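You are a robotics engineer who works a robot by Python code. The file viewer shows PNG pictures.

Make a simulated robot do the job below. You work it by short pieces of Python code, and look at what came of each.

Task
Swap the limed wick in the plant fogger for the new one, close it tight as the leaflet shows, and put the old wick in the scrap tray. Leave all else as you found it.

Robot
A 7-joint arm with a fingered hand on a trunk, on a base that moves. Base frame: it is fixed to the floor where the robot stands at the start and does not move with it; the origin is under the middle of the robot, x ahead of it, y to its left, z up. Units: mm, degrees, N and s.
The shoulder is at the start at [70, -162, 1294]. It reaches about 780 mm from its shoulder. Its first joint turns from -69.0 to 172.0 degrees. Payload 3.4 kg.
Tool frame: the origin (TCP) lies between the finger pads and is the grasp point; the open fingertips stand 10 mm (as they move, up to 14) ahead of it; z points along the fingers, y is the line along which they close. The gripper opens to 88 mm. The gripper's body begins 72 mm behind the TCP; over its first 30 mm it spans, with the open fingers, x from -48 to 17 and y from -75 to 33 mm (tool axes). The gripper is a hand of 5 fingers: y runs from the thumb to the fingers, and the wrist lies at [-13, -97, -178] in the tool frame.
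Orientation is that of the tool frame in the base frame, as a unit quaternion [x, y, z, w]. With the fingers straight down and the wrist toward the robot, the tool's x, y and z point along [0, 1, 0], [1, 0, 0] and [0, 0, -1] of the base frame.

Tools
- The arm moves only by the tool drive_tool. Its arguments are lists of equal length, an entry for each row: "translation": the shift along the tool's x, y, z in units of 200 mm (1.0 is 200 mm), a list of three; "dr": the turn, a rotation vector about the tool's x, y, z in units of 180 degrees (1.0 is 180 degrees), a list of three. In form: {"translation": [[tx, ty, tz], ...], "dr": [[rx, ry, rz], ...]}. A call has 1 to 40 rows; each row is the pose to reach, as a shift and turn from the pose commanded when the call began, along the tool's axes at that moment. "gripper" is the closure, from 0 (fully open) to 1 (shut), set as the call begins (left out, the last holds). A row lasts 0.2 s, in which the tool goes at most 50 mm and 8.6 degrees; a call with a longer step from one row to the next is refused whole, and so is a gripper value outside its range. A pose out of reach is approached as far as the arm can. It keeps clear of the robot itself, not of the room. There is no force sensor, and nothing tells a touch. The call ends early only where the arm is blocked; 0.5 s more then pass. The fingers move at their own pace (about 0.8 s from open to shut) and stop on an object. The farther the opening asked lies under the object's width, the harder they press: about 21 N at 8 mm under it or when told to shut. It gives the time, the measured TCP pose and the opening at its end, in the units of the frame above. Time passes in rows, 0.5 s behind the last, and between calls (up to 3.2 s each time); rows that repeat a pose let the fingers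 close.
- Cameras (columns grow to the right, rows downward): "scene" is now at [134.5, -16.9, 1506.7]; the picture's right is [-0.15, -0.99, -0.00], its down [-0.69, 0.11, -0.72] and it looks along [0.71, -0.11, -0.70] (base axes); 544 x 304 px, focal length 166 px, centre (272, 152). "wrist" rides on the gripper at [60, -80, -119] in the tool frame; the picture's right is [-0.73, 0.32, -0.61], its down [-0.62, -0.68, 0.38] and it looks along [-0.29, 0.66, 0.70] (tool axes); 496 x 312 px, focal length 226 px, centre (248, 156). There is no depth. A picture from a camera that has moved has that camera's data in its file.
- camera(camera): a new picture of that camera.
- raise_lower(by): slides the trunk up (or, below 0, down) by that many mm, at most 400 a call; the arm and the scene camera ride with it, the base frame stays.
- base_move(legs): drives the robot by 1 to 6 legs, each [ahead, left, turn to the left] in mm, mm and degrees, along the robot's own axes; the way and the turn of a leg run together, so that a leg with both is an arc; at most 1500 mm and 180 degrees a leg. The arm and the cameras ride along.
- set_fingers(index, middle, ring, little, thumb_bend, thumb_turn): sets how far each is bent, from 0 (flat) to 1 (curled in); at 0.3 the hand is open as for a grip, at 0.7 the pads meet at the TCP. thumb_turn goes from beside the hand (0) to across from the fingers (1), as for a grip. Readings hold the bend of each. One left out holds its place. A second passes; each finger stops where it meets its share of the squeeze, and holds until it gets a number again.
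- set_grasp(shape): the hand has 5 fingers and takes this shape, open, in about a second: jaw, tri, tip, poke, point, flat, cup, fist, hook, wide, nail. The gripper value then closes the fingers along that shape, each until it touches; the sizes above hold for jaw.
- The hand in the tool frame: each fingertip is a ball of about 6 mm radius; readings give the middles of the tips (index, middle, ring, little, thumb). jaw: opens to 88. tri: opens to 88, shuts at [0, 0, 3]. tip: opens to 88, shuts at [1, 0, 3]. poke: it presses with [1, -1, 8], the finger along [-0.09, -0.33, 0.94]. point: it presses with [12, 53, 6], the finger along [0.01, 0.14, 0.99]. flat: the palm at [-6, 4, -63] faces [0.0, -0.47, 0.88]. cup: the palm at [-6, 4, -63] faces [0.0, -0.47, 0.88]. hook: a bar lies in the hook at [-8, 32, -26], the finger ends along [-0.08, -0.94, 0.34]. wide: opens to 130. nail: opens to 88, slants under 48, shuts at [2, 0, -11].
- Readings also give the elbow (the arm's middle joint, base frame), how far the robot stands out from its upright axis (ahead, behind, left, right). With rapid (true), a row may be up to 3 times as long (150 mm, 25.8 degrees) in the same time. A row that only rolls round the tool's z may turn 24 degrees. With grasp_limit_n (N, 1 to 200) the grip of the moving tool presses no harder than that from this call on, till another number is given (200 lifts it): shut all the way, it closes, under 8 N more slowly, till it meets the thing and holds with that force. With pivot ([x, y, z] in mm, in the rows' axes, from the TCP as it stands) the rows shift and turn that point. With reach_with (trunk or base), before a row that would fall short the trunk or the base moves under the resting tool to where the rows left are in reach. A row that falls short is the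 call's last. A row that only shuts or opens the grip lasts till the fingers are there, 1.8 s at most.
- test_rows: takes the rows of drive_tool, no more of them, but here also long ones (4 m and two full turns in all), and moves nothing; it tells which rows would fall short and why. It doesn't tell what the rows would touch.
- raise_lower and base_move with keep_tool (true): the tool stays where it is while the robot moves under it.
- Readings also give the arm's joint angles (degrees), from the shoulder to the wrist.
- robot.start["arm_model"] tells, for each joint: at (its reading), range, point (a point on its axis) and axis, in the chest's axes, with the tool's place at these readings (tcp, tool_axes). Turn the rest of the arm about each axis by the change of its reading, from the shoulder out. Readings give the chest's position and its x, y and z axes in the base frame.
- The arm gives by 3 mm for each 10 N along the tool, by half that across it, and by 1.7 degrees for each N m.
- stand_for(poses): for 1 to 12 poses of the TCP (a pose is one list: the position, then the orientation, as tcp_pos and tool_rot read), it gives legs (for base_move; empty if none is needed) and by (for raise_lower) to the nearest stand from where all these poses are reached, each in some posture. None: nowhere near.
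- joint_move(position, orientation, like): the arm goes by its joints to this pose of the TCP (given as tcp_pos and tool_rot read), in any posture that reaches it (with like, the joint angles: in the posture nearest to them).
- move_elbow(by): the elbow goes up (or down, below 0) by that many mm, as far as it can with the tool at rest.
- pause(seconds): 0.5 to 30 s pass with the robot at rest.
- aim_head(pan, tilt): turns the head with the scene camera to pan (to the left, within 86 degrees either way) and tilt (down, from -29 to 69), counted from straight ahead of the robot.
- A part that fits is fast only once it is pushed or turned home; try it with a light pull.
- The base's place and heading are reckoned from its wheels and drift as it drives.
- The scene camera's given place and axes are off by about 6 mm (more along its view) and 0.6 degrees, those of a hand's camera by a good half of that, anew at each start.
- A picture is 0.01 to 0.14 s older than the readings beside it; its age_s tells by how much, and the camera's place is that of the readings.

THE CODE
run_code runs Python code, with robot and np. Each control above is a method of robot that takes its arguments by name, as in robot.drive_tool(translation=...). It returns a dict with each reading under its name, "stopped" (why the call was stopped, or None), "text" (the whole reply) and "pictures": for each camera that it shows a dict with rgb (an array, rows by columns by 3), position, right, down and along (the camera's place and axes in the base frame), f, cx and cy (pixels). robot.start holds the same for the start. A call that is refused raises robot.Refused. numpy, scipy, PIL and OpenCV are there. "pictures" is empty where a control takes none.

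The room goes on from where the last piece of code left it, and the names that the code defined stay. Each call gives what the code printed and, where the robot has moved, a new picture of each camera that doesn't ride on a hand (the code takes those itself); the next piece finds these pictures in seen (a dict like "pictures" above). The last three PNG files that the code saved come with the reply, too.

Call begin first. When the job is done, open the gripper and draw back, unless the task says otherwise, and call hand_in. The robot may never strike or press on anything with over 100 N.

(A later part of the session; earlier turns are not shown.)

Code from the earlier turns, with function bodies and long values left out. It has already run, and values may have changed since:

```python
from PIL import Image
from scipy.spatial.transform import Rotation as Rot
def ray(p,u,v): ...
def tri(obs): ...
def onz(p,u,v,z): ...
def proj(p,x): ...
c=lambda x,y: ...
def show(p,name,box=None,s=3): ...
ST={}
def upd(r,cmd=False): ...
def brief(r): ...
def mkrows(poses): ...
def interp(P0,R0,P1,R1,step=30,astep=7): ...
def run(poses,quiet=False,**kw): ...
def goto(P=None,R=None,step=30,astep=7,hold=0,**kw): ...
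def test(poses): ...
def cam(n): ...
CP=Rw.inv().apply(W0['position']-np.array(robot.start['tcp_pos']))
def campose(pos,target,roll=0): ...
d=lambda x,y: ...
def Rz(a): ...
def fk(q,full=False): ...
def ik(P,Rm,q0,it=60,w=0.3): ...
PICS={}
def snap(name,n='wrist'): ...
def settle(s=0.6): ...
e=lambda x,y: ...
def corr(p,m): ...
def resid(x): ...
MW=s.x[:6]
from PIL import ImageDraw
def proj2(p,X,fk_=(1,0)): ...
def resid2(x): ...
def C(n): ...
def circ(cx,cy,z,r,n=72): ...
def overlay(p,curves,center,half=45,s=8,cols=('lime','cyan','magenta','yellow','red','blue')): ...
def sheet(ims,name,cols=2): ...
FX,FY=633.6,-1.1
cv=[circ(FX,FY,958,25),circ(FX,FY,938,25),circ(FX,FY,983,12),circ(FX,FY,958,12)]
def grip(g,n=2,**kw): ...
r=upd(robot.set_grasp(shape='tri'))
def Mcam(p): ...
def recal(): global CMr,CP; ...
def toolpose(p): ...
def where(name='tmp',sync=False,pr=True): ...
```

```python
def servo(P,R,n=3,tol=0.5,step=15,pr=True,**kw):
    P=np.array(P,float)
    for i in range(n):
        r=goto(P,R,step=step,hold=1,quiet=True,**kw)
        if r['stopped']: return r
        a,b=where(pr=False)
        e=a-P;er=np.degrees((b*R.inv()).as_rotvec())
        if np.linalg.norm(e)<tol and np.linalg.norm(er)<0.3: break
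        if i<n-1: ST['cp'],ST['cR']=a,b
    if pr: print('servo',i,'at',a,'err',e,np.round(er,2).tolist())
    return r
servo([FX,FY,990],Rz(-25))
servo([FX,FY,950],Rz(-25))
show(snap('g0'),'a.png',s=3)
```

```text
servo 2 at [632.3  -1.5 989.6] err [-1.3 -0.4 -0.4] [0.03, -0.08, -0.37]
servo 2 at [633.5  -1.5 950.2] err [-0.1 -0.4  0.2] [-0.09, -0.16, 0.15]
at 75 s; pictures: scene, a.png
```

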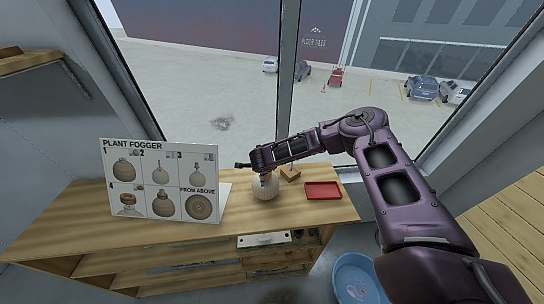

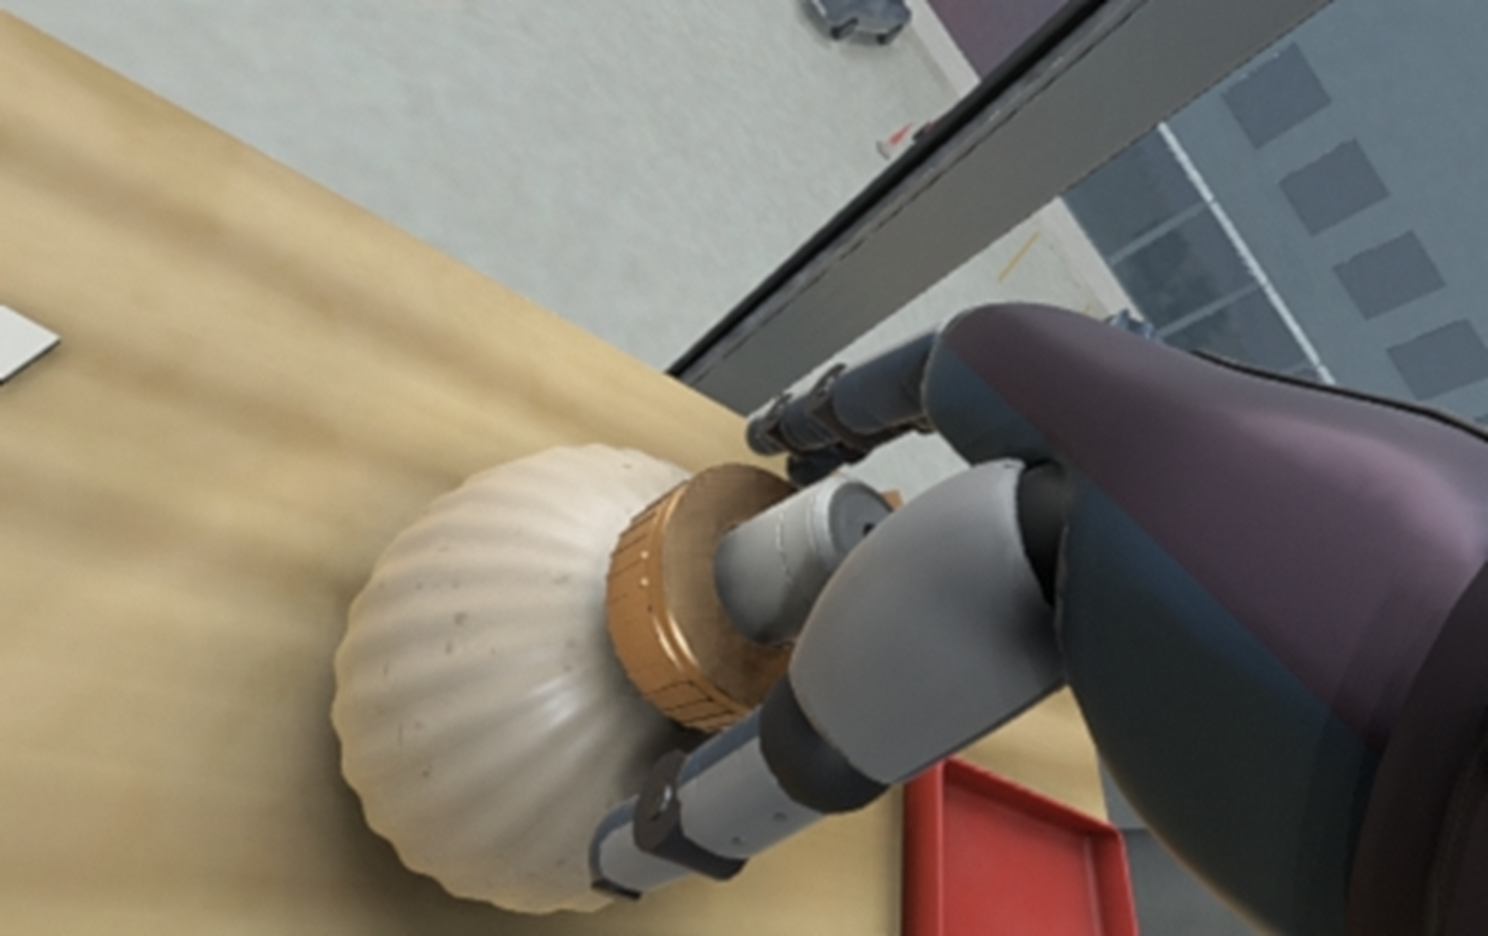

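```python
grip(0.3);grip(1.0,n=4,grasp_limit_n=5);where('g1')
grip(1.0,n=3,grasp_limit_n=200);where('g2')
cv=[circ(FX,FY,956.5,25.5),circ(FX,FY,937,26),circ(FX,FY,983,12.3)]
sheet([overlay(C(n),cv,[FX,FY,945],half=90,s=4) for n in ('g0','g2')],'a.png')
```

```text
g 0.3 w 59.2 tips [[6.0, 35.6, 2.4], [-6.6, 37.1, 2.7], [-20.7, -5.2, -47.0], [-30.3, -7.4, -51.9], [-0.1, -36.7, 1.7]] bend [0.42, 0.42, 0.95, 0.96, 0.44, 0.99] None
g 1.0 w 45.8 tips [[7.1, 28.8, 3.8], [-7.5, 28.6, 2.3], [-20.7, -5.9, -51.7], [-29.9, -5.9, -56.1], [0.0, -29.4, 3.2]] bend [0.49, 0.49, 0.99, 1.0, 0.49, 1.0] None
cam-tcp [633.7  -1.5 950.4] minus cmd [ 0.1 -0.4  0.4] [-0.08, -0.15, 0.1] reading [632.9  -1.5 949.2]
g 1.0 w 40.2 tips [[6.6, 28.4, 2.4], [-7.4, 27.8, 2.6], [-21.0, -4.3, -55.4], [-30.9, -5.6, -58.8], [-1.1, -27.5, 2.1]] bend [0.49, 0.5, 1.0, 1.0, 0.55, 1.0] None
cam-tcp [633.2  -1.6 950.1] minus cmd [-0.4 -0.5  0.1] [-0.08, -0.12, 0.11] reading [632.4  -1.5 949. ]
at 81 s; pictures: scene, a.png
```

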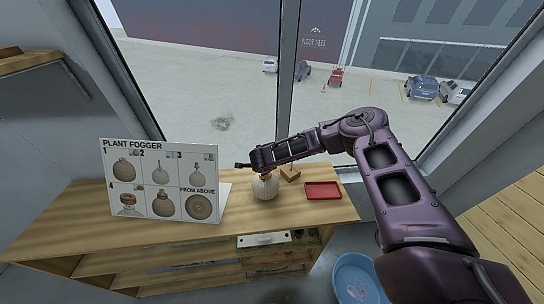

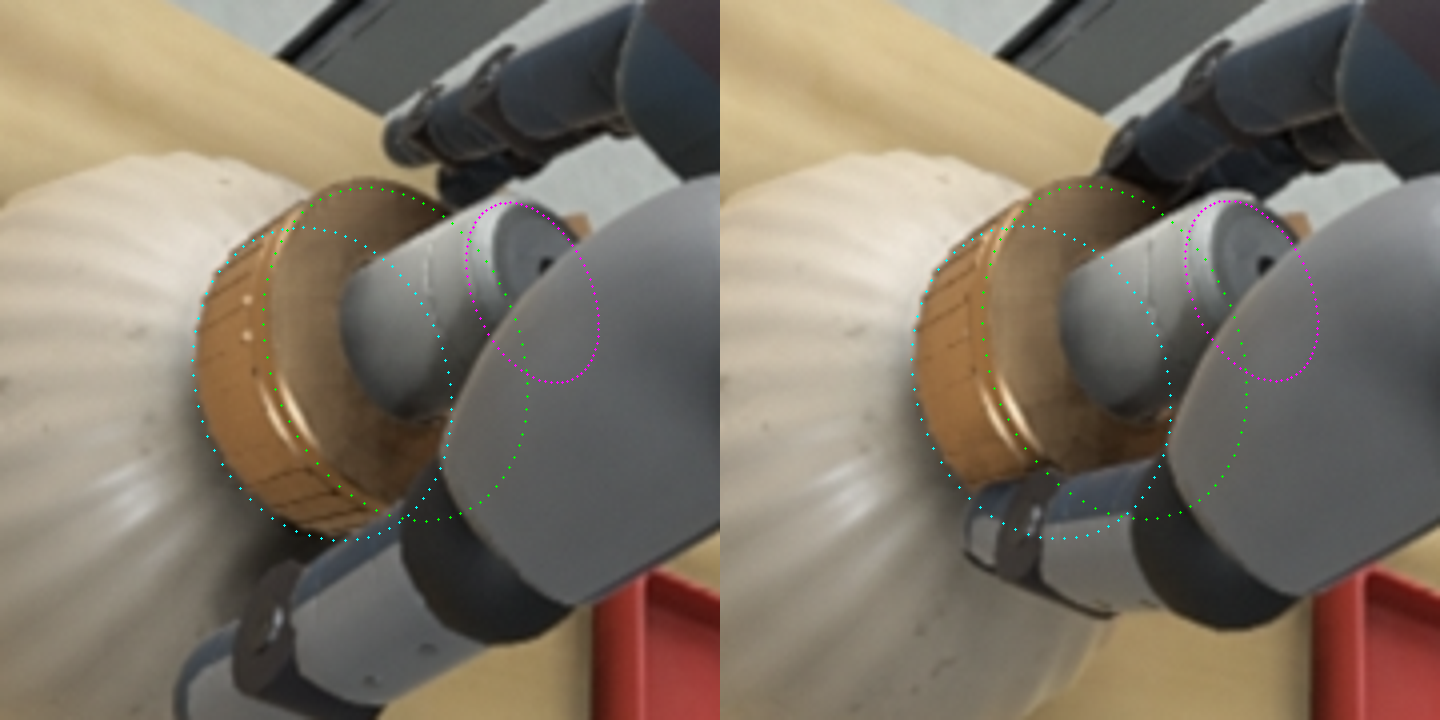

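```python
def turn(a0,a1,z0,z1,astep=4,**kw):
    n=max(1,int(np.ceil(abs(a1-a0)/astep)))
    ps=[(np.array([FX,FY,z0+(z1-z0)*k/n]),Rz(a0+(a1-a0)*k/n)) for k in range(1,n+1)]
    return run(ps+[ps[-1]],**kw)
turn(-25,-5,950,950.2,astep=3);where('t1');print(ST['r']['fingertips'])
def crop(n,box=(100,130,310,312),s=3.5):
    im=Image.fromarray(PICS[n]['rgb']).crop(box);return im.resize((int(im.width*s),int(im.height*s)),Image.BICUBIC)
sheet([crop('g2'),crop('t1')],'a.png')
```

```text
t 83.2 stop None tcp [632.5, -1.8, 949.4] rot [0.739, 0.674, -0.001, 0.002] w 40.2 J [98.1, 31.9, -124.2, 100.3, 47.7, -55.2, 95.6]
   err [-1.1 -0.7 -0.8] [-0.2 -0.1 -0.3]
cam-tcp [632.5  -1.2 950. ] minus cmd [-1.1 -0.1 -0.2] [-0.33, 0.03, -0.21] reading [632.5  -1.8 949.4]
[[7.1, 29.3, 2.4], [-8.0, 28.3, 3.9], [-21.2, -3.4, -55.3], [-31.5, -5.2, -60.5], [-1.1, -27.5, 2.1]]
at 83 s; pictures: scene, a.png
```

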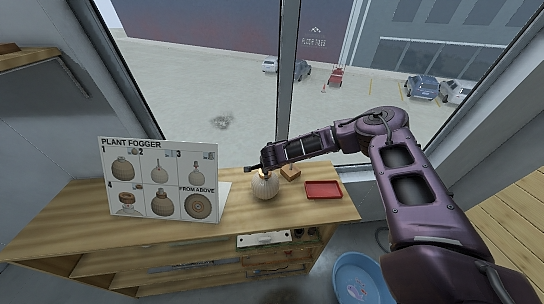

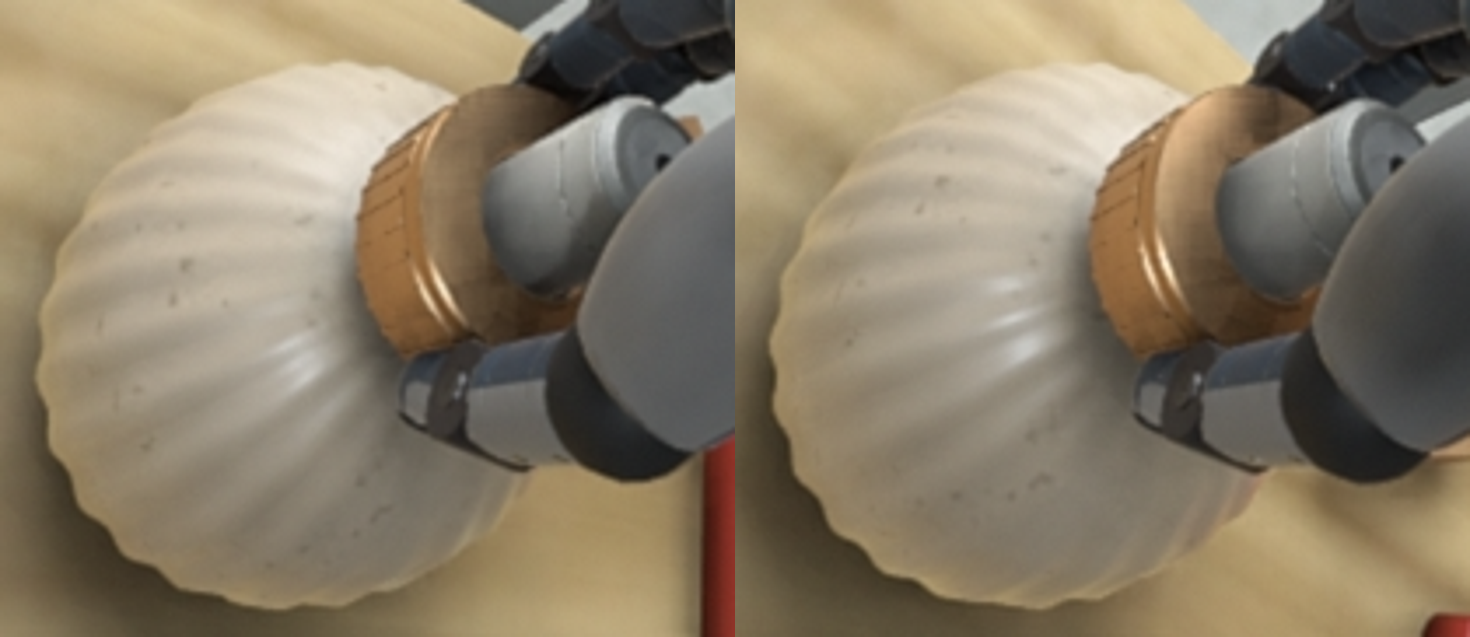

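```python
import cv2
def unroll(p,prof,a0=0,a1=360,da=0.3,c=None):
    c=(FX,FY) if c is None else c
    a=np.radians(np.arange(a0,a1,da));prof=np.array(prof)
    X=np.stack([c[0]+prof[:,0:1]*np.cos(a),c[1]+prof[:,0:1]*np.sin(a),prof[:,1:2]+0*a],-1)
    d=X-p['position'];z=d@p['along']
    u=p['cx']+p['f']*(d@p['right'])/z-0.5;v=p['cy']+p['f']*(d@p['down'])/z-0.5
    return cv2.remap(p['rgb'],u.astype('f4'),v.astype('f4'),cv2.INTER_CUBIC)
th=np.radians(np.linspace(25,90,130))
FP=np.c_[61*np.sin(th),880+58*np.cos(th)]
CPf=np.r_[np.c_[np.linspace(13,26,40),np.full(40,957)],np.c_[np.full(60,26),np.linspace(957,935,60)]]
def strip(names,prof,a0=0,a1=360,da=0.25,out='a.png'):
    ims=[Image.fromarray(unroll(C(n),prof,a0,a1,da)) for n in names]
    for im,n in zip(ims,names): ImageDraw.Draw(im).text((2,2),n,fill='red')
    sheet(ims,out,cols=1)
turn(-5,45,950.2,950.6);where('t2')
turn(45,90,950.6,951);where('t3');print(ST['r']['fingertips'])
strip(['w4','g0','g2','t1','t2','t3'],np.r_[CPf,FP])
```

```text
t 86.6 stop None tcp [633.6, -4.1, 949.8] rot [0.384, 0.923, 0.0, 0.002] w 39.6 J [96.3, 39.5, -121.8, 90.2, 90.1, -25.4, 7.1]
   err [ 0.  -3.  -0.8] [-0.1 -0.2 -0.2]
cam-tcp [633.1  -1.6 950.4] minus cmd [-0.5 -0.5 -0.2] [-0.1, -0.26, -0.19] reading [633.6  -4.1 949.8]
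t 89.3 stop None tcp [633.8, -2.6, 950.1] rot [0.001, 1.0, 0.002, 0.001] w 39.0 J [81.4, 33.4, -97.4, 63.0, 125.7, -60.5, -73.9]
   err [ 0.2 -1.5 -0.9] [ 0.2 -0.1 -0.1]
cam-tcp [632.9  -1.3 951. ] minus cmd [-0.7 -0.2  0. ] [0.24, -0.16, -0.14] reading [633.8  -2.6 950.1]
[[7.5, 28.1, 2.4], [-8.2, 26.4, 3.0], [-21.2, -3.4, -55.3], [-31.5, -5.2, -60.5], [-0.1, -29.1, 3.2]]
at 89 s; pictures: scene, a.png
```

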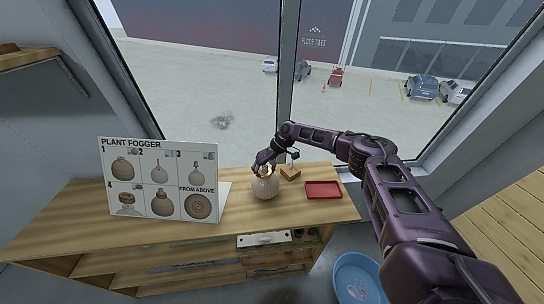

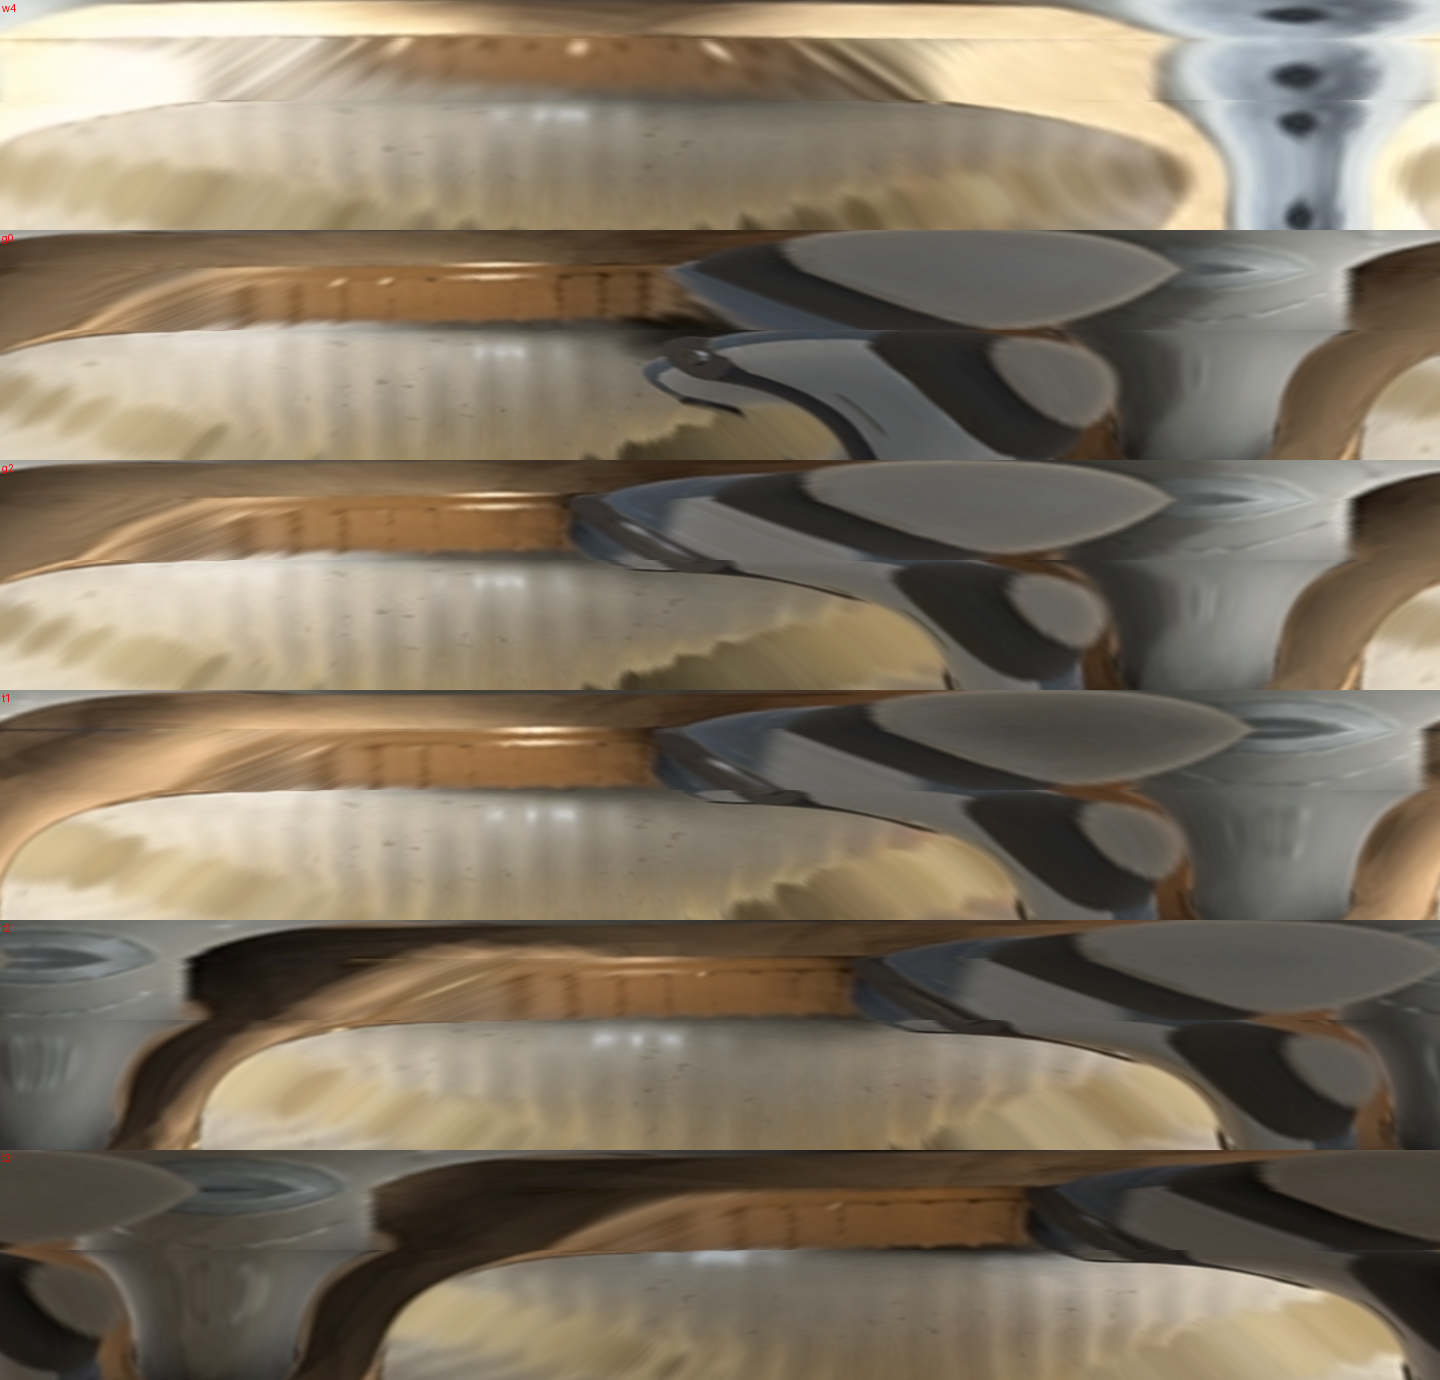

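```python
grip(0.12,n=3)
turn(90,-25,951,950,astep=8,quiet=True)
servo([FX,FY,950],Rz(-25));snap('g3')
sheet([overlay(C(n),cv,[FX,FY,950],half=60,s=6) for n in ('g0','g3')],'a.png')
```

```text
g 0.12 w 79.7 tips [[6.9, 44.7, 4.6], [-7.8, 44.7, 2.8], [-20.9, -6.5, -46.2], [-29.7, -6.6, -51.8], [-0.5, -46.5, 3.1]] bend [0.34, 0.35, 0.95, 0.97, 0.33, 0.98] None
servo 2 at [633.8  -2.7 949.1] err [ 0.2 -1.6 -0.9] [0.22, -0.13, -0.06]
at 96 s; pictures: scene, a.png
```

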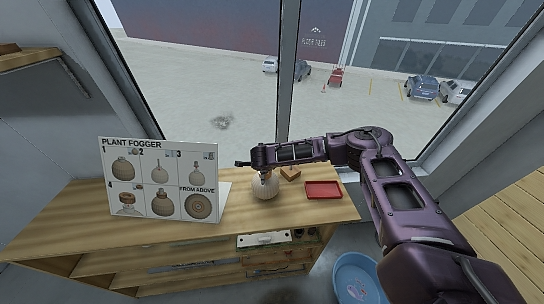

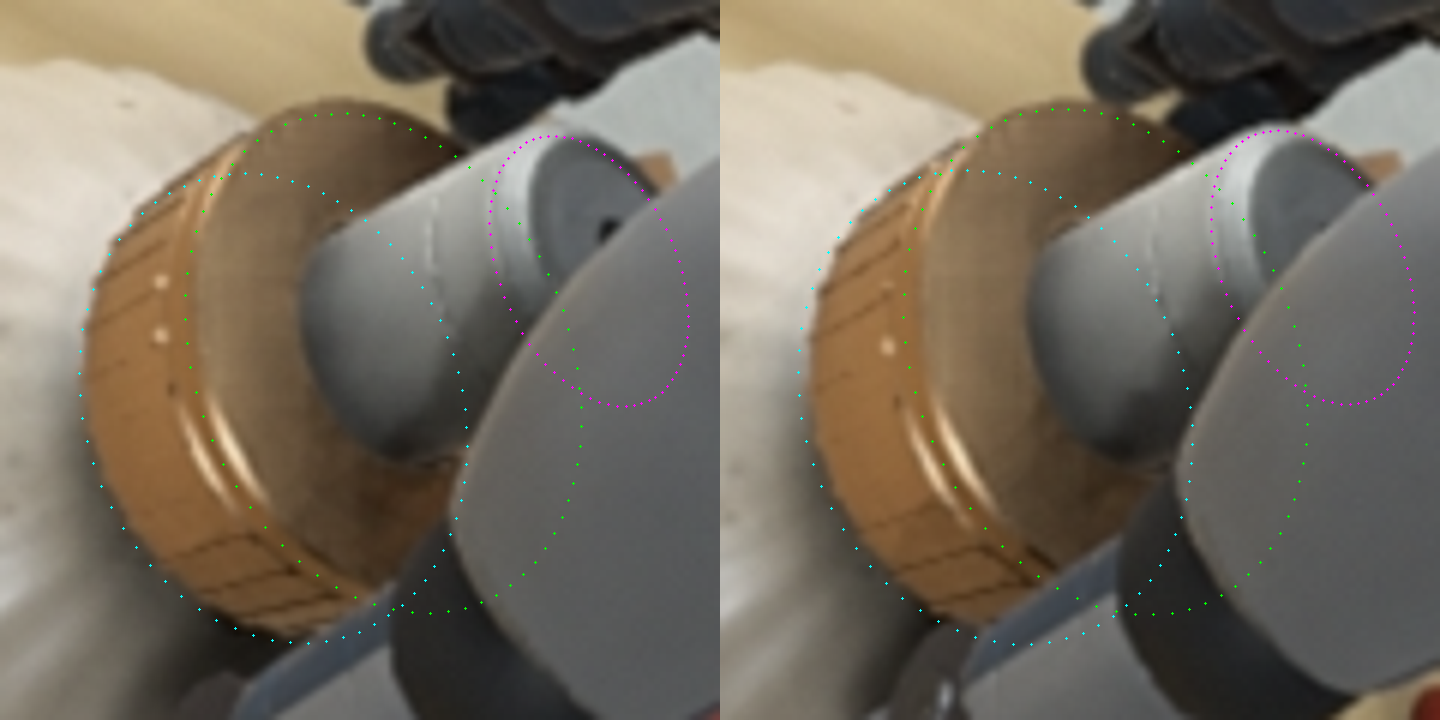

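```python
def servo(P,R,n=4,tol=0.7,step=15,pr=True,gain=0.6,**kw):
    P=np.array(P,float)
    for i in range(n):
        r=goto(P,R,step=step,hold=1,quiet=True,**kw)
        if r['stopped']: return r
        a,b=where(pr=False)
        e=a-P;er=np.degrees((b*R.inv()).as_rotvec())
        if np.linalg.norm(e)<tol and np.linalg.norm(er)<0.35: break
        if i<n-1: ST['cp']=P+gain*e;ST['cR']=Rot.from_rotvec(np.radians(er)*gain)*R
    if pr: print('servo',i,'at',a,'err',e,np.round(er,2).tolist())
    return r
servo([FX,FY,951.2],Rz(-25))
def close(f=200):
    run([(ST['cp'],ST['cR'])]*2,quiet=True,gripper=0.3)
    run([(ST['cp'],ST['cR'])]*3,quiet=True,gripper=1.0,grasp_limit_n=5)
    return grip(1.0,n=3,grasp_limit_n=f)
close();where('g4')
turn(-25,90,951.2,952.5,astep=5);where('t4')
goto([FX,FY,956],step=2,hold=2);where('t4l')
sheet([crop('t3'),crop('t4'),crop('t4l')],'a.png')
goto([FX,FY,952.5],step=2,hold=1)
```

```text
servo 3 at [632.5  -0.1 951.2] err [-1.1  1.   0. ] [-0.16, 0.08, 0.07]
g 1.0 w 40.5 tips [[6.7, 29.0, 3.5], [-7.8, 29.1, 3.0], [-20.1, -3.7, -54.2], [-31.1, -5.0, -59.4], [-0.5, -28.3, 1.3]] bend [0.49, 0.5, 1.0, 1.0, 0.55, 1.0] None
cam-tcp [634.   -1.  950.4] minus cmd [ 0.4  0.1 -0.8] [-0.04, 0.11, -0.05] reading [632.8  -1.3 951.6]
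t 107.2 stop None tcp [633.3, -1.4, 951.0] rot [-0.001, 1.0, 0.002, -0.003] w 39.0 J [81.1, 33.2, -96.4, 62.7, 125.2, -61.6, -73.8]
   err [-0.3 -0.3 -1.5] [0.2 0.3 0.1]
cam-tcp [633.9  -2.3 951.7] minus cmd [ 0.3 -1.2 -0.8] [0.33, 0.24, 0.22] reading [633.3  -1.4 951. ]
t 108.0 stop None tcp [633.0, -1.4, 951.9] rot [-0.003, 1.0, 0.001, -0.003] w 38.5 J [81.3, 33.3, -96.4, 63.0, 125.0, -61.7, -73.4]
   err [-0.6 -0.3 -4.1] [0.1 0.3 0.3]
cam-tcp [631.5  -1.4 953.3] minus cmd [-2.1 -0.3 -2.7] [0.17, 0.26, 0.28] reading [633.   -1.4 951.9]
t 108.7 stop None tcp [633.1, -1.5, 951.4] rot [-0.002, 1.0, 0.002, -0.002] w 38.5 J [81.1, 33.2, -96.3, 62.7, 124.9, -61.7, -73.6]
   err [-0.5 -0.4 -1.1] [0.2 0.2 0.2]
at 109 s; pictures: scene, a.png
```

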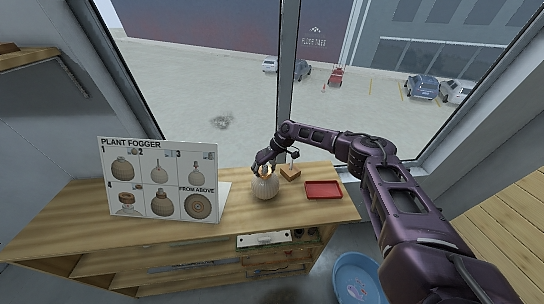

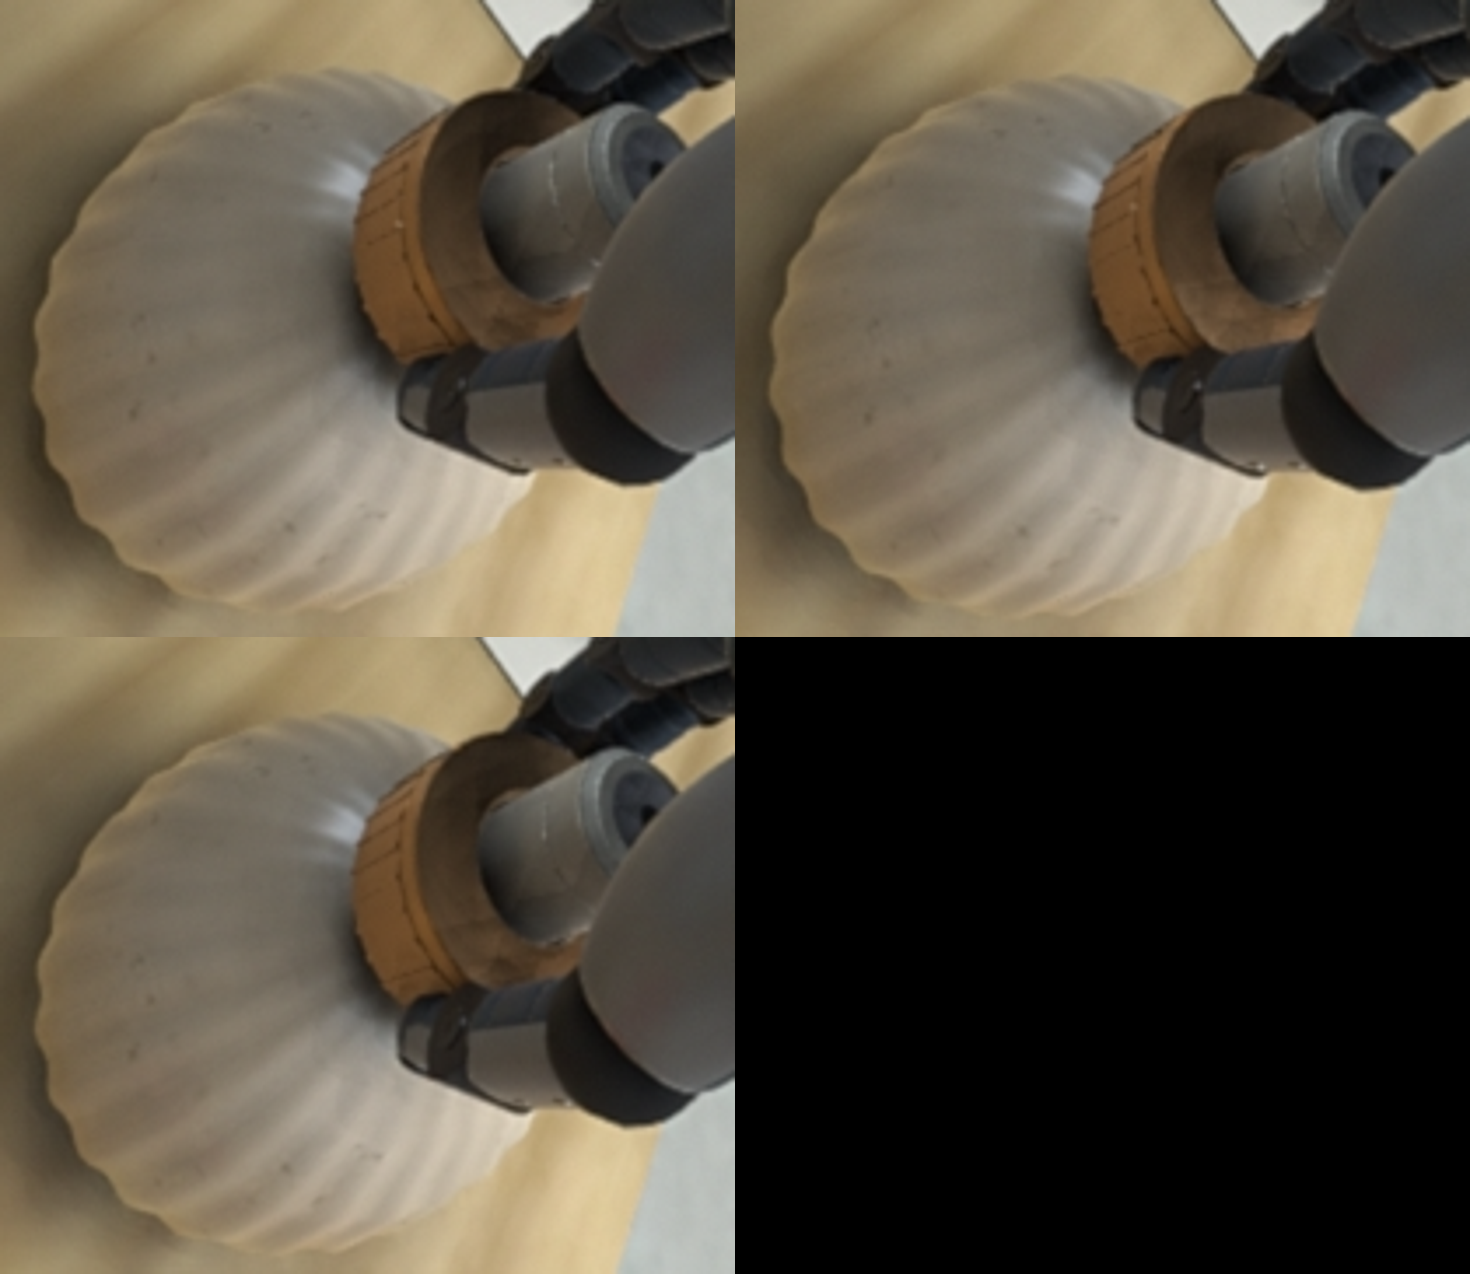

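```python
LOG=[]
def est(name='tmp',pr=True):
    a,b=where(name,pr=False);P=(a+ST['p'])/2;R=Rot.concatenate([b,ST['R']]).mean()
    e=P-ST['cp'];er=np.degrees((R*ST['cR'].inv()).as_rotvec())
    if pr: print(name,'at',P,'-cmd',e,np.round(er,2).tolist(),'w',ST['r']['width'])
    return e,er
def stroke(k,z,a0=-25,a1=90,dz=1.2,ap=90):
    grip(0.12,n=3)
    turn(ap,a0,ST['cp'][2],z,astep=8,quiet=True);est('o%d'%k)
    close();est('c%d'%k)
    turn(a0,a1,z,z+dz,astep=5,quiet=True);est('s%d'%k)
def trylift(k,dz=4):
    z=ST['cp'][2]
    goto([FX,FY,z+dz],step=2,hold=2,quiet=True);e,_=est('l%d'%k)
    return e
stroke(3,952.5);trylift(3)
sheet([crop('g0'),crop('o3'),crop('s3'),crop('l3')],'a.png')
goto([FX,FY,953.7],step=2,hold=1)
```

```text
g 0.12 w 77.9 tips [[6.9, 44.0, 4.4], [-6.9, 45.0, 3.1], [-21.4, -5.1, -46.0], [-29.8, -7.3, -53.6], [-0.3, -45.4, 1.7]] bend [0.34, 0.35, 0.95, 0.97, 0.36, 0.98] None
o3 at [633.4  -1.5 952. ] -cmd [-0.2 -0.4 -0.5] [-0.14, -0.03, 0.03] w 77.9
g 1.0 w 40.0 tips [[8.2, 27.6, 2.7], [-8.6, 29.4, 2.7], [-21.2, -4.0, -54.1], [-31.2, -4.1, -59.2], [1.3, -27.5, 2.8]] bend [0.49, 0.49, 1.0, 1.0, 0.55, 1.0] None
c3 at [633.8  -1.4 952.8] -cmd [ 0.2 -0.3  0.3] [-0.17, -0.07, 0.22] w 40.0
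s3 at [632.5  -1.7 953.2] -cmd [-1.1 -0.6 -0.5] [-0.15, 0.15, 0.13] w 38.5
l3 at [632.4  -2.3 953.7] -cmd [-1.2 -1.2 -4. ] [-0.21, 0.3, 0.12] w 38.4
t 124.5 stop None tcp [633.2, -0.2, 953.8] rot [0.0, 1.0, -0.002, -0.001] w 38.4 J [80.5, 33.3, -95.1, 62.8, 123.4, -62.1, -72.8]
   err [-0.4  0.9  0.1] [-0.2  0.1  0. ]
at 124 s; pictures: scene, a.png
```

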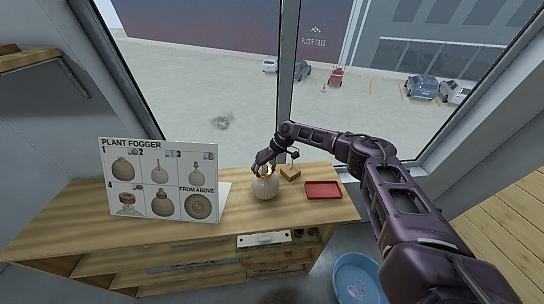

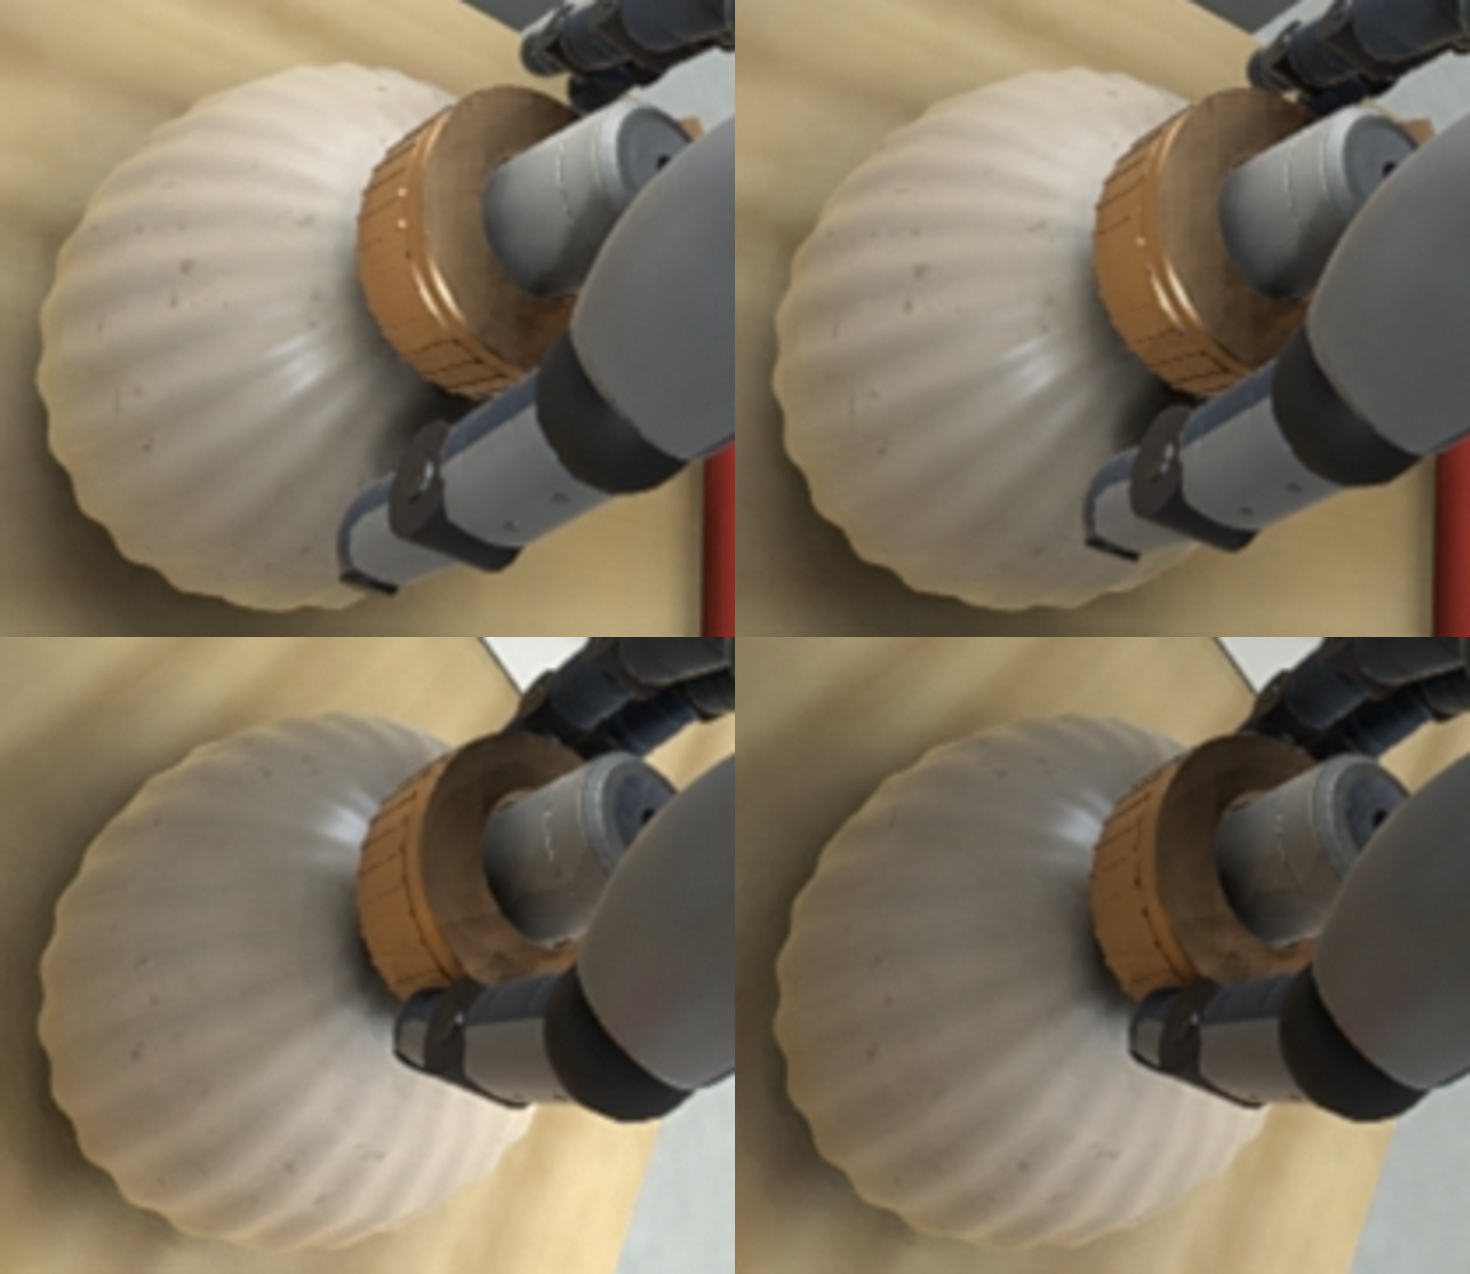

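```python
stroke(4,953.6);e=trylift(4)
sheet([crop('g0'),crop('o4'),crop('s4'),crop('l4')],'a.png')
if e[2]<-2: goto([FX,FY,954.8],step=2,hold=1)
```

```text
g 0.12 w 77.2 tips [[7.2, 45.3, 2.9], [-6.3, 45.0, 2.6], [-20.6, -5.5, -48.5], [-31.2, -7.0, -51.2], [0.7, -45.6, 3.1]] bend [0.35, 0.34, 0.96, 0.97, 0.33, 0.97] None
o4 at [633.4  -1.6 953.9] -cmd [-0.2 -0.5  0.3] [-0.22, 0.2, 0.11] w 77.2
g 1.0 w 39.7 tips [[7.8, 28.6, 2.1], [-8.6, 28.3, 2.7], [-20.4, -3.7, -54.8], [-31.4, -4.7, -58.3], [0.1, -27.9, 3.0]] bend [0.5, 0.5, 1.0, 1.0, 0.55, 1.0] None
c4 at [633.6  -1.6 953.7] -cmd [ 0.  -0.5  0.1] [-0.29, 0.27, 0.34] w 39.7
s4 at [632.9  -1.7 955.4] -cmd [-0.7 -0.6  0.6] [-0.11, 0.22, 0.16] w 38.2
l4 at [632.2  -0.9 956.6] -cmd [-1.4  0.2 -2.2] [-0.11, 0.39, 0.26] w 37.9
t 140.6 stop None tcp [633.3, -0.7, 955.0] rot [-0.001, 1.0, -0.001, -0.002] w 37.9 J [79.6, 33.1, -93.8, 62.4, 122.6, -62.5, -73.0]
   err [-0.3  0.4  0.2] [-0.1  0.2  0.1]
at 141 s; pictures: scene, a.png
```

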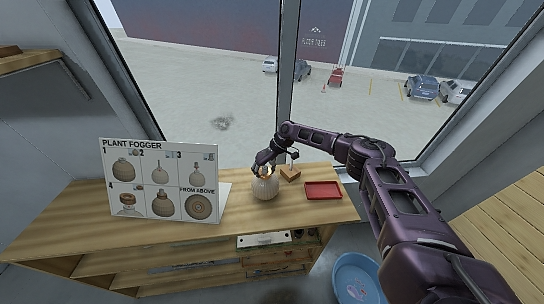

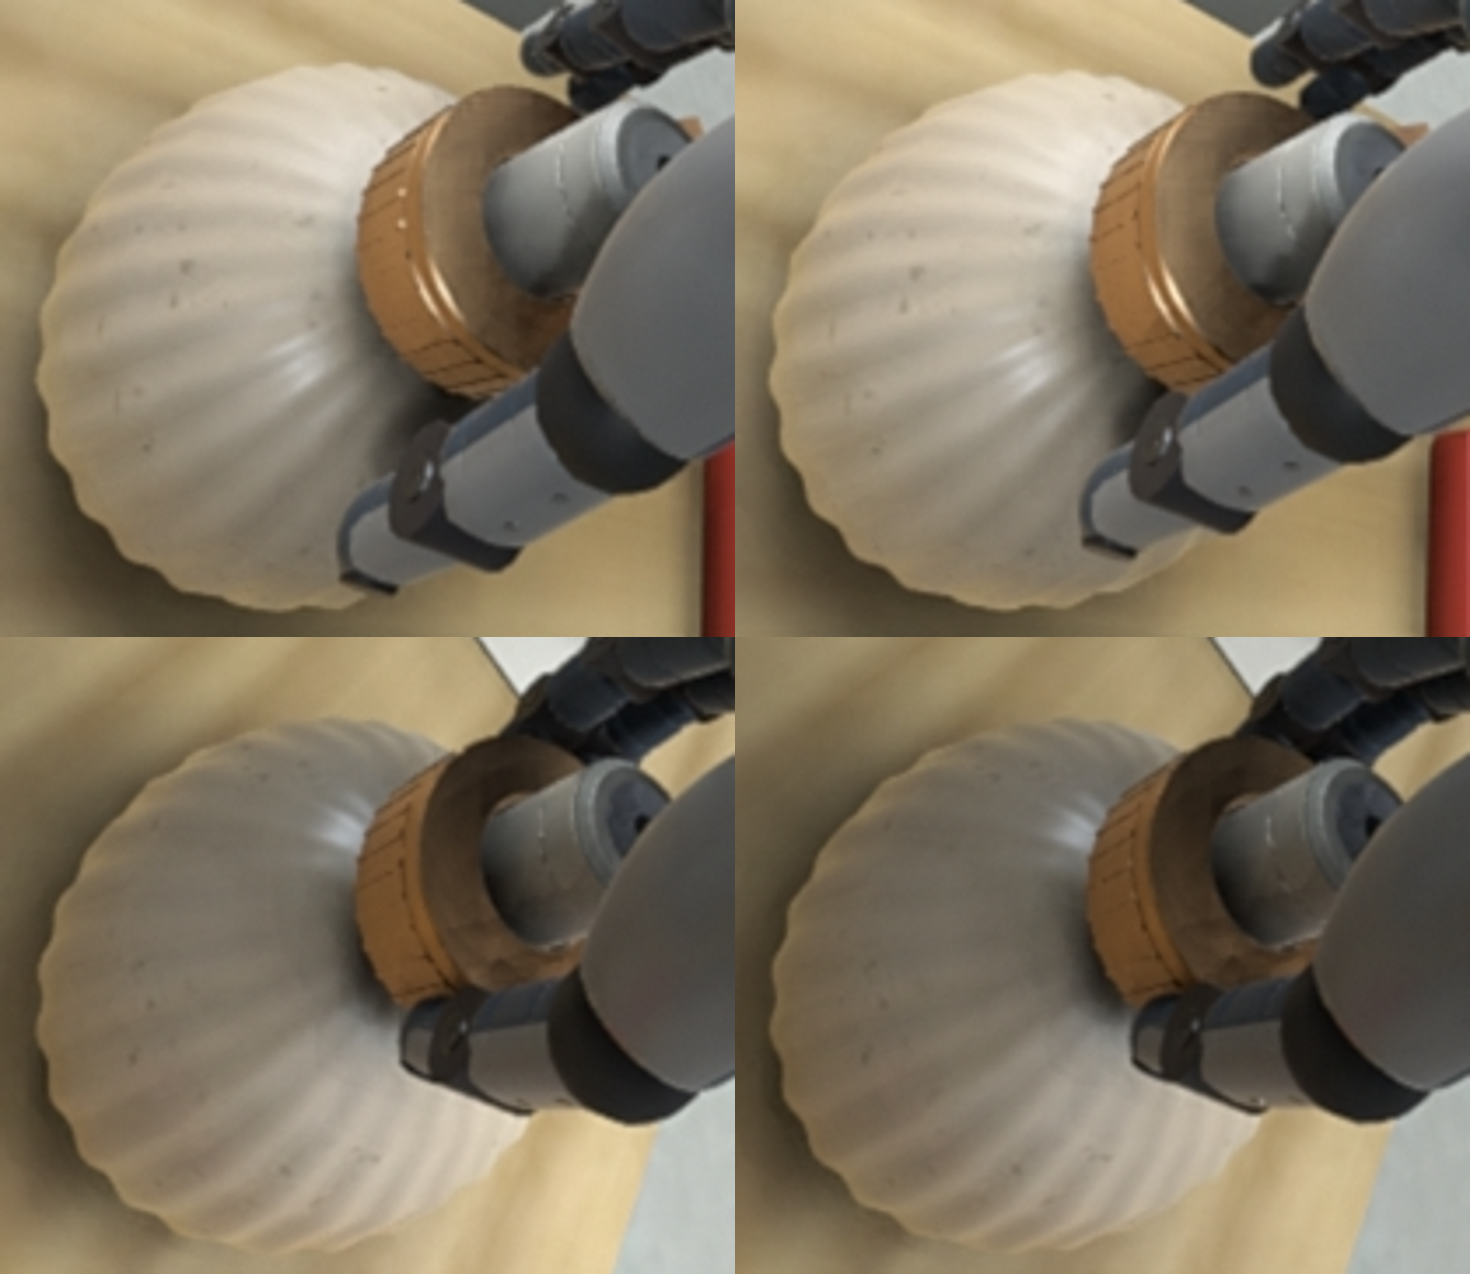

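```python
stroke(5,954.8);e=trylift(5)
sheet([crop('g0'),crop('o5'),crop('s5'),crop('l5')],'a.png')
if e[2]<-2: goto([FX,FY,956],step=2,hold=1)
```

```text
g 0.12 w 78.2 tips [[7.8, 45.4, 3.2], [-6.9, 45.3, 4.2], [-21.2, -6.2, -45.9], [-29.7, -7.3, -52.0], [0.2, -46.4, 2.5]] bend [0.35, 0.34, 0.95, 0.96, 0.35, 0.98] None
o5 at [633.1  -1.5 954.6] -cmd [-0.5 -0.4 -0.2] [-0.12, 0.11, 0.02] w 78.2
g 1.0 w 39.7 tips [[6.2, 27.2, 2.1], [-8.1, 28.5, 2.8], [-21.2, -4.4, -55.2], [-31.5, -5.4, -58.8], [1.2, -27.9, 3.1]] bend [0.5, 0.5, 1.0, 1.0, 0.55, 1.0] None
c5 at [633.3  -0.9 955.4] -cmd [-0.3  0.2  0.6] [-0.21, 0.1, 0.14] w 39.7
s5 at [632.4  -0.9 955.6] -cmd [-1.2  0.2 -0.4] [-0.08, 0.23, 0.35] w 39.4
l5 at [632.2  -1.3 957.4] -cmd [-1.4 -0.2 -2.6] [-0.09, 0.35, 0.26] w 38.7
t 157.1 stop None tcp [633.1, -1.9, 955.0] rot [-0.003, 1.0, -0.001, -0.002] w 39.5 J [80.3, 33.2, -95.2, 62.6, 123.7, -62.0, -73.2]
   err [-0.5 -0.8 -1. ] [-0.1  0.2  0.3]
at 157 s; pictures: scene, a.png
```

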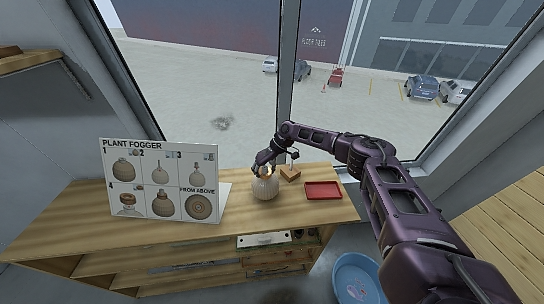

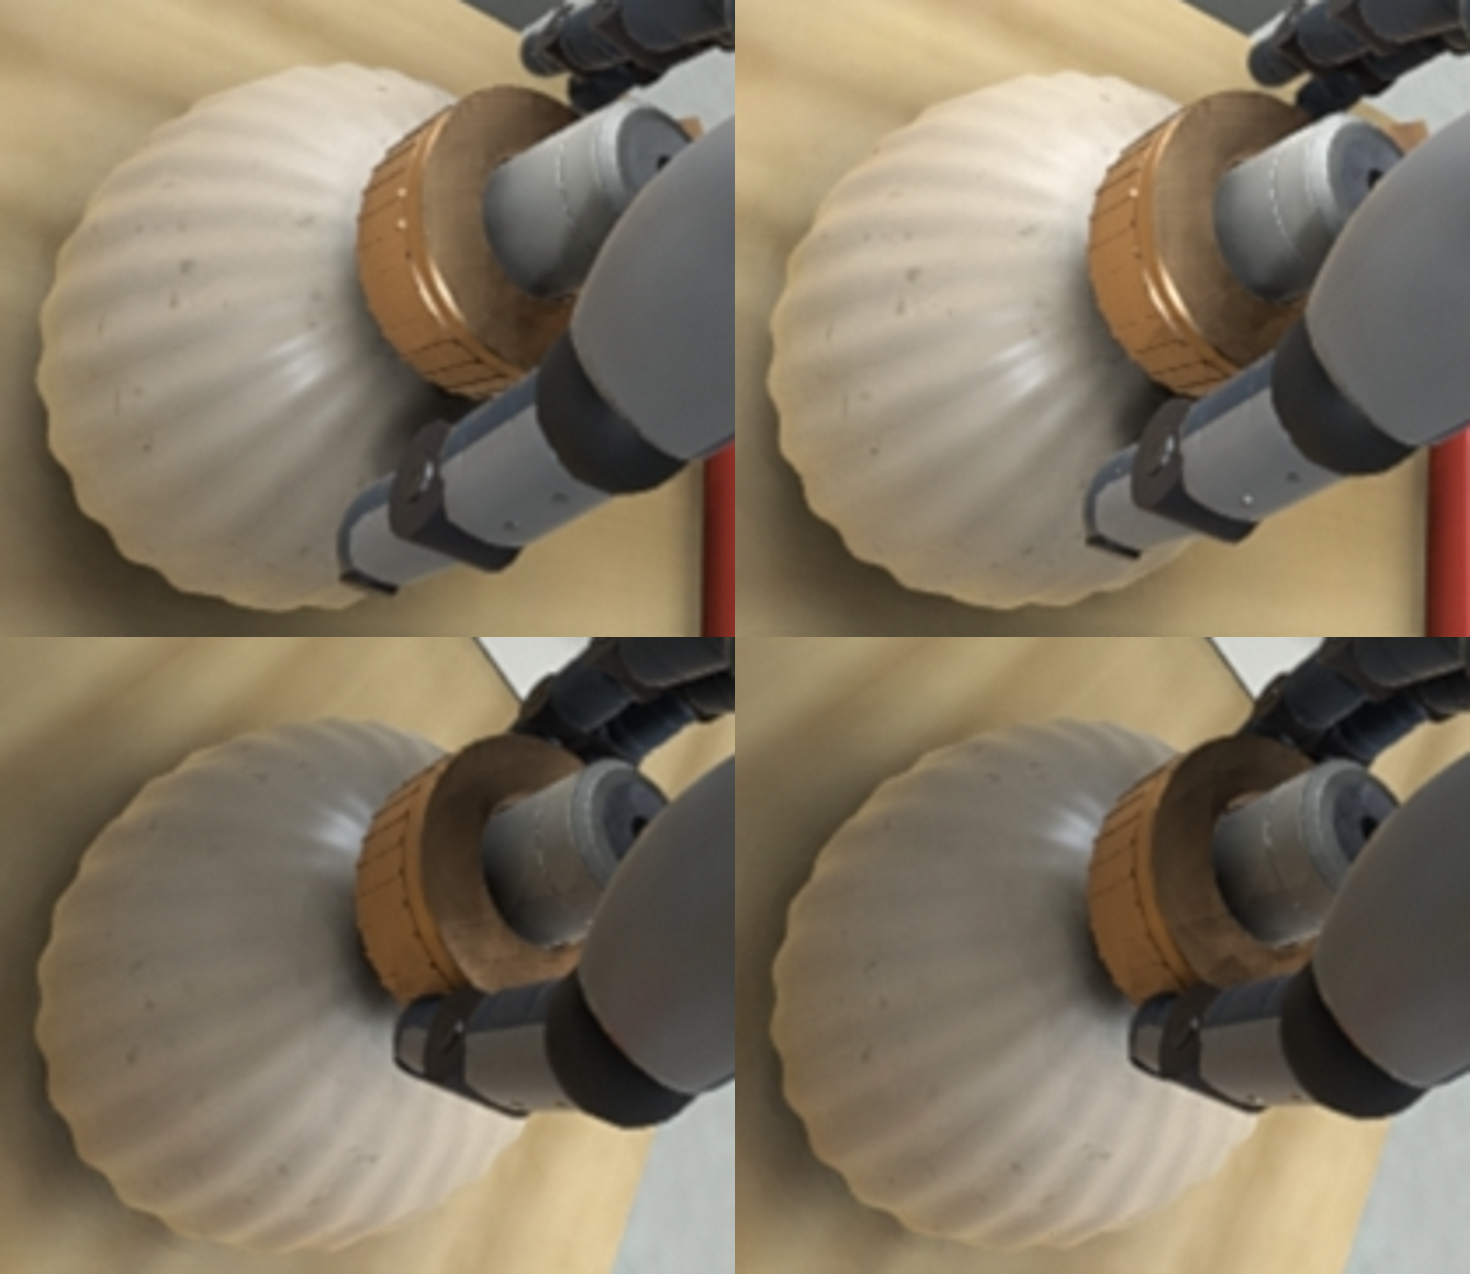

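```python
stroke(6,956);e=trylift(6)
sheet([crop('g0'),crop('o6'),crop('s6'),crop('l6')],'a.png')
if e[2]<-2: goto([FX,FY,957.2],step=2,hold=1)
```

```text
g 0.12 w 76.7 tips [[8.3, 44.4, 2.8], [-6.7, 44.8, 3.1], [-21.3, -5.4, -47.3], [-29.7, -6.7, -52.8], [0.0, -44.7, 2.1]] bend [0.34, 0.35, 0.95, 0.97, 0.36, 0.98] None
o6 at [633.1  -1.5 956. ] -cmd [-0.5 -0.4  0. ] [-0.11, 0.05, 0.14] w 76.7
g 1.0 w 40.0 tips [[7.1, 28.7, 2.9], [-7.4, 27.9, 2.3], [-21.6, -4.0, -54.0], [-30.7, -6.2, -57.9], [-1.1, -27.9, 1.4]] bend [0.5, 0.5, 1.0, 1.0, 0.55, 1.0] None
c6 at [632.7  -1.  956. ] -cmd [-0.9  0.1 -0. ] [-0.16, -0.0, 0.37] w 40.0
s6 at [634.4  -1.9 957.3] -cmd [ 0.8 -0.8  0.1] [0.18, -0.07, 0.33] w 38.6
l6 at [633.5  -2.  957.9] -cmd [-0.1 -0.9 -3.3] [0.02, 0.1, 0.44] w 38.2
t 172.1 stop None tcp [634.2, -2.3, 957.3] rot [-0.004, 1.0, 0.001, 0.0] w 38.2 J [80.6, 33.2, -95.5, 62.6, 124.2, -61.9, -73.7]
   err [ 0.6 -1.2  0.1] [ 0.1 -0.   0.5]
at 172 s; pictures: scene, a.png
```

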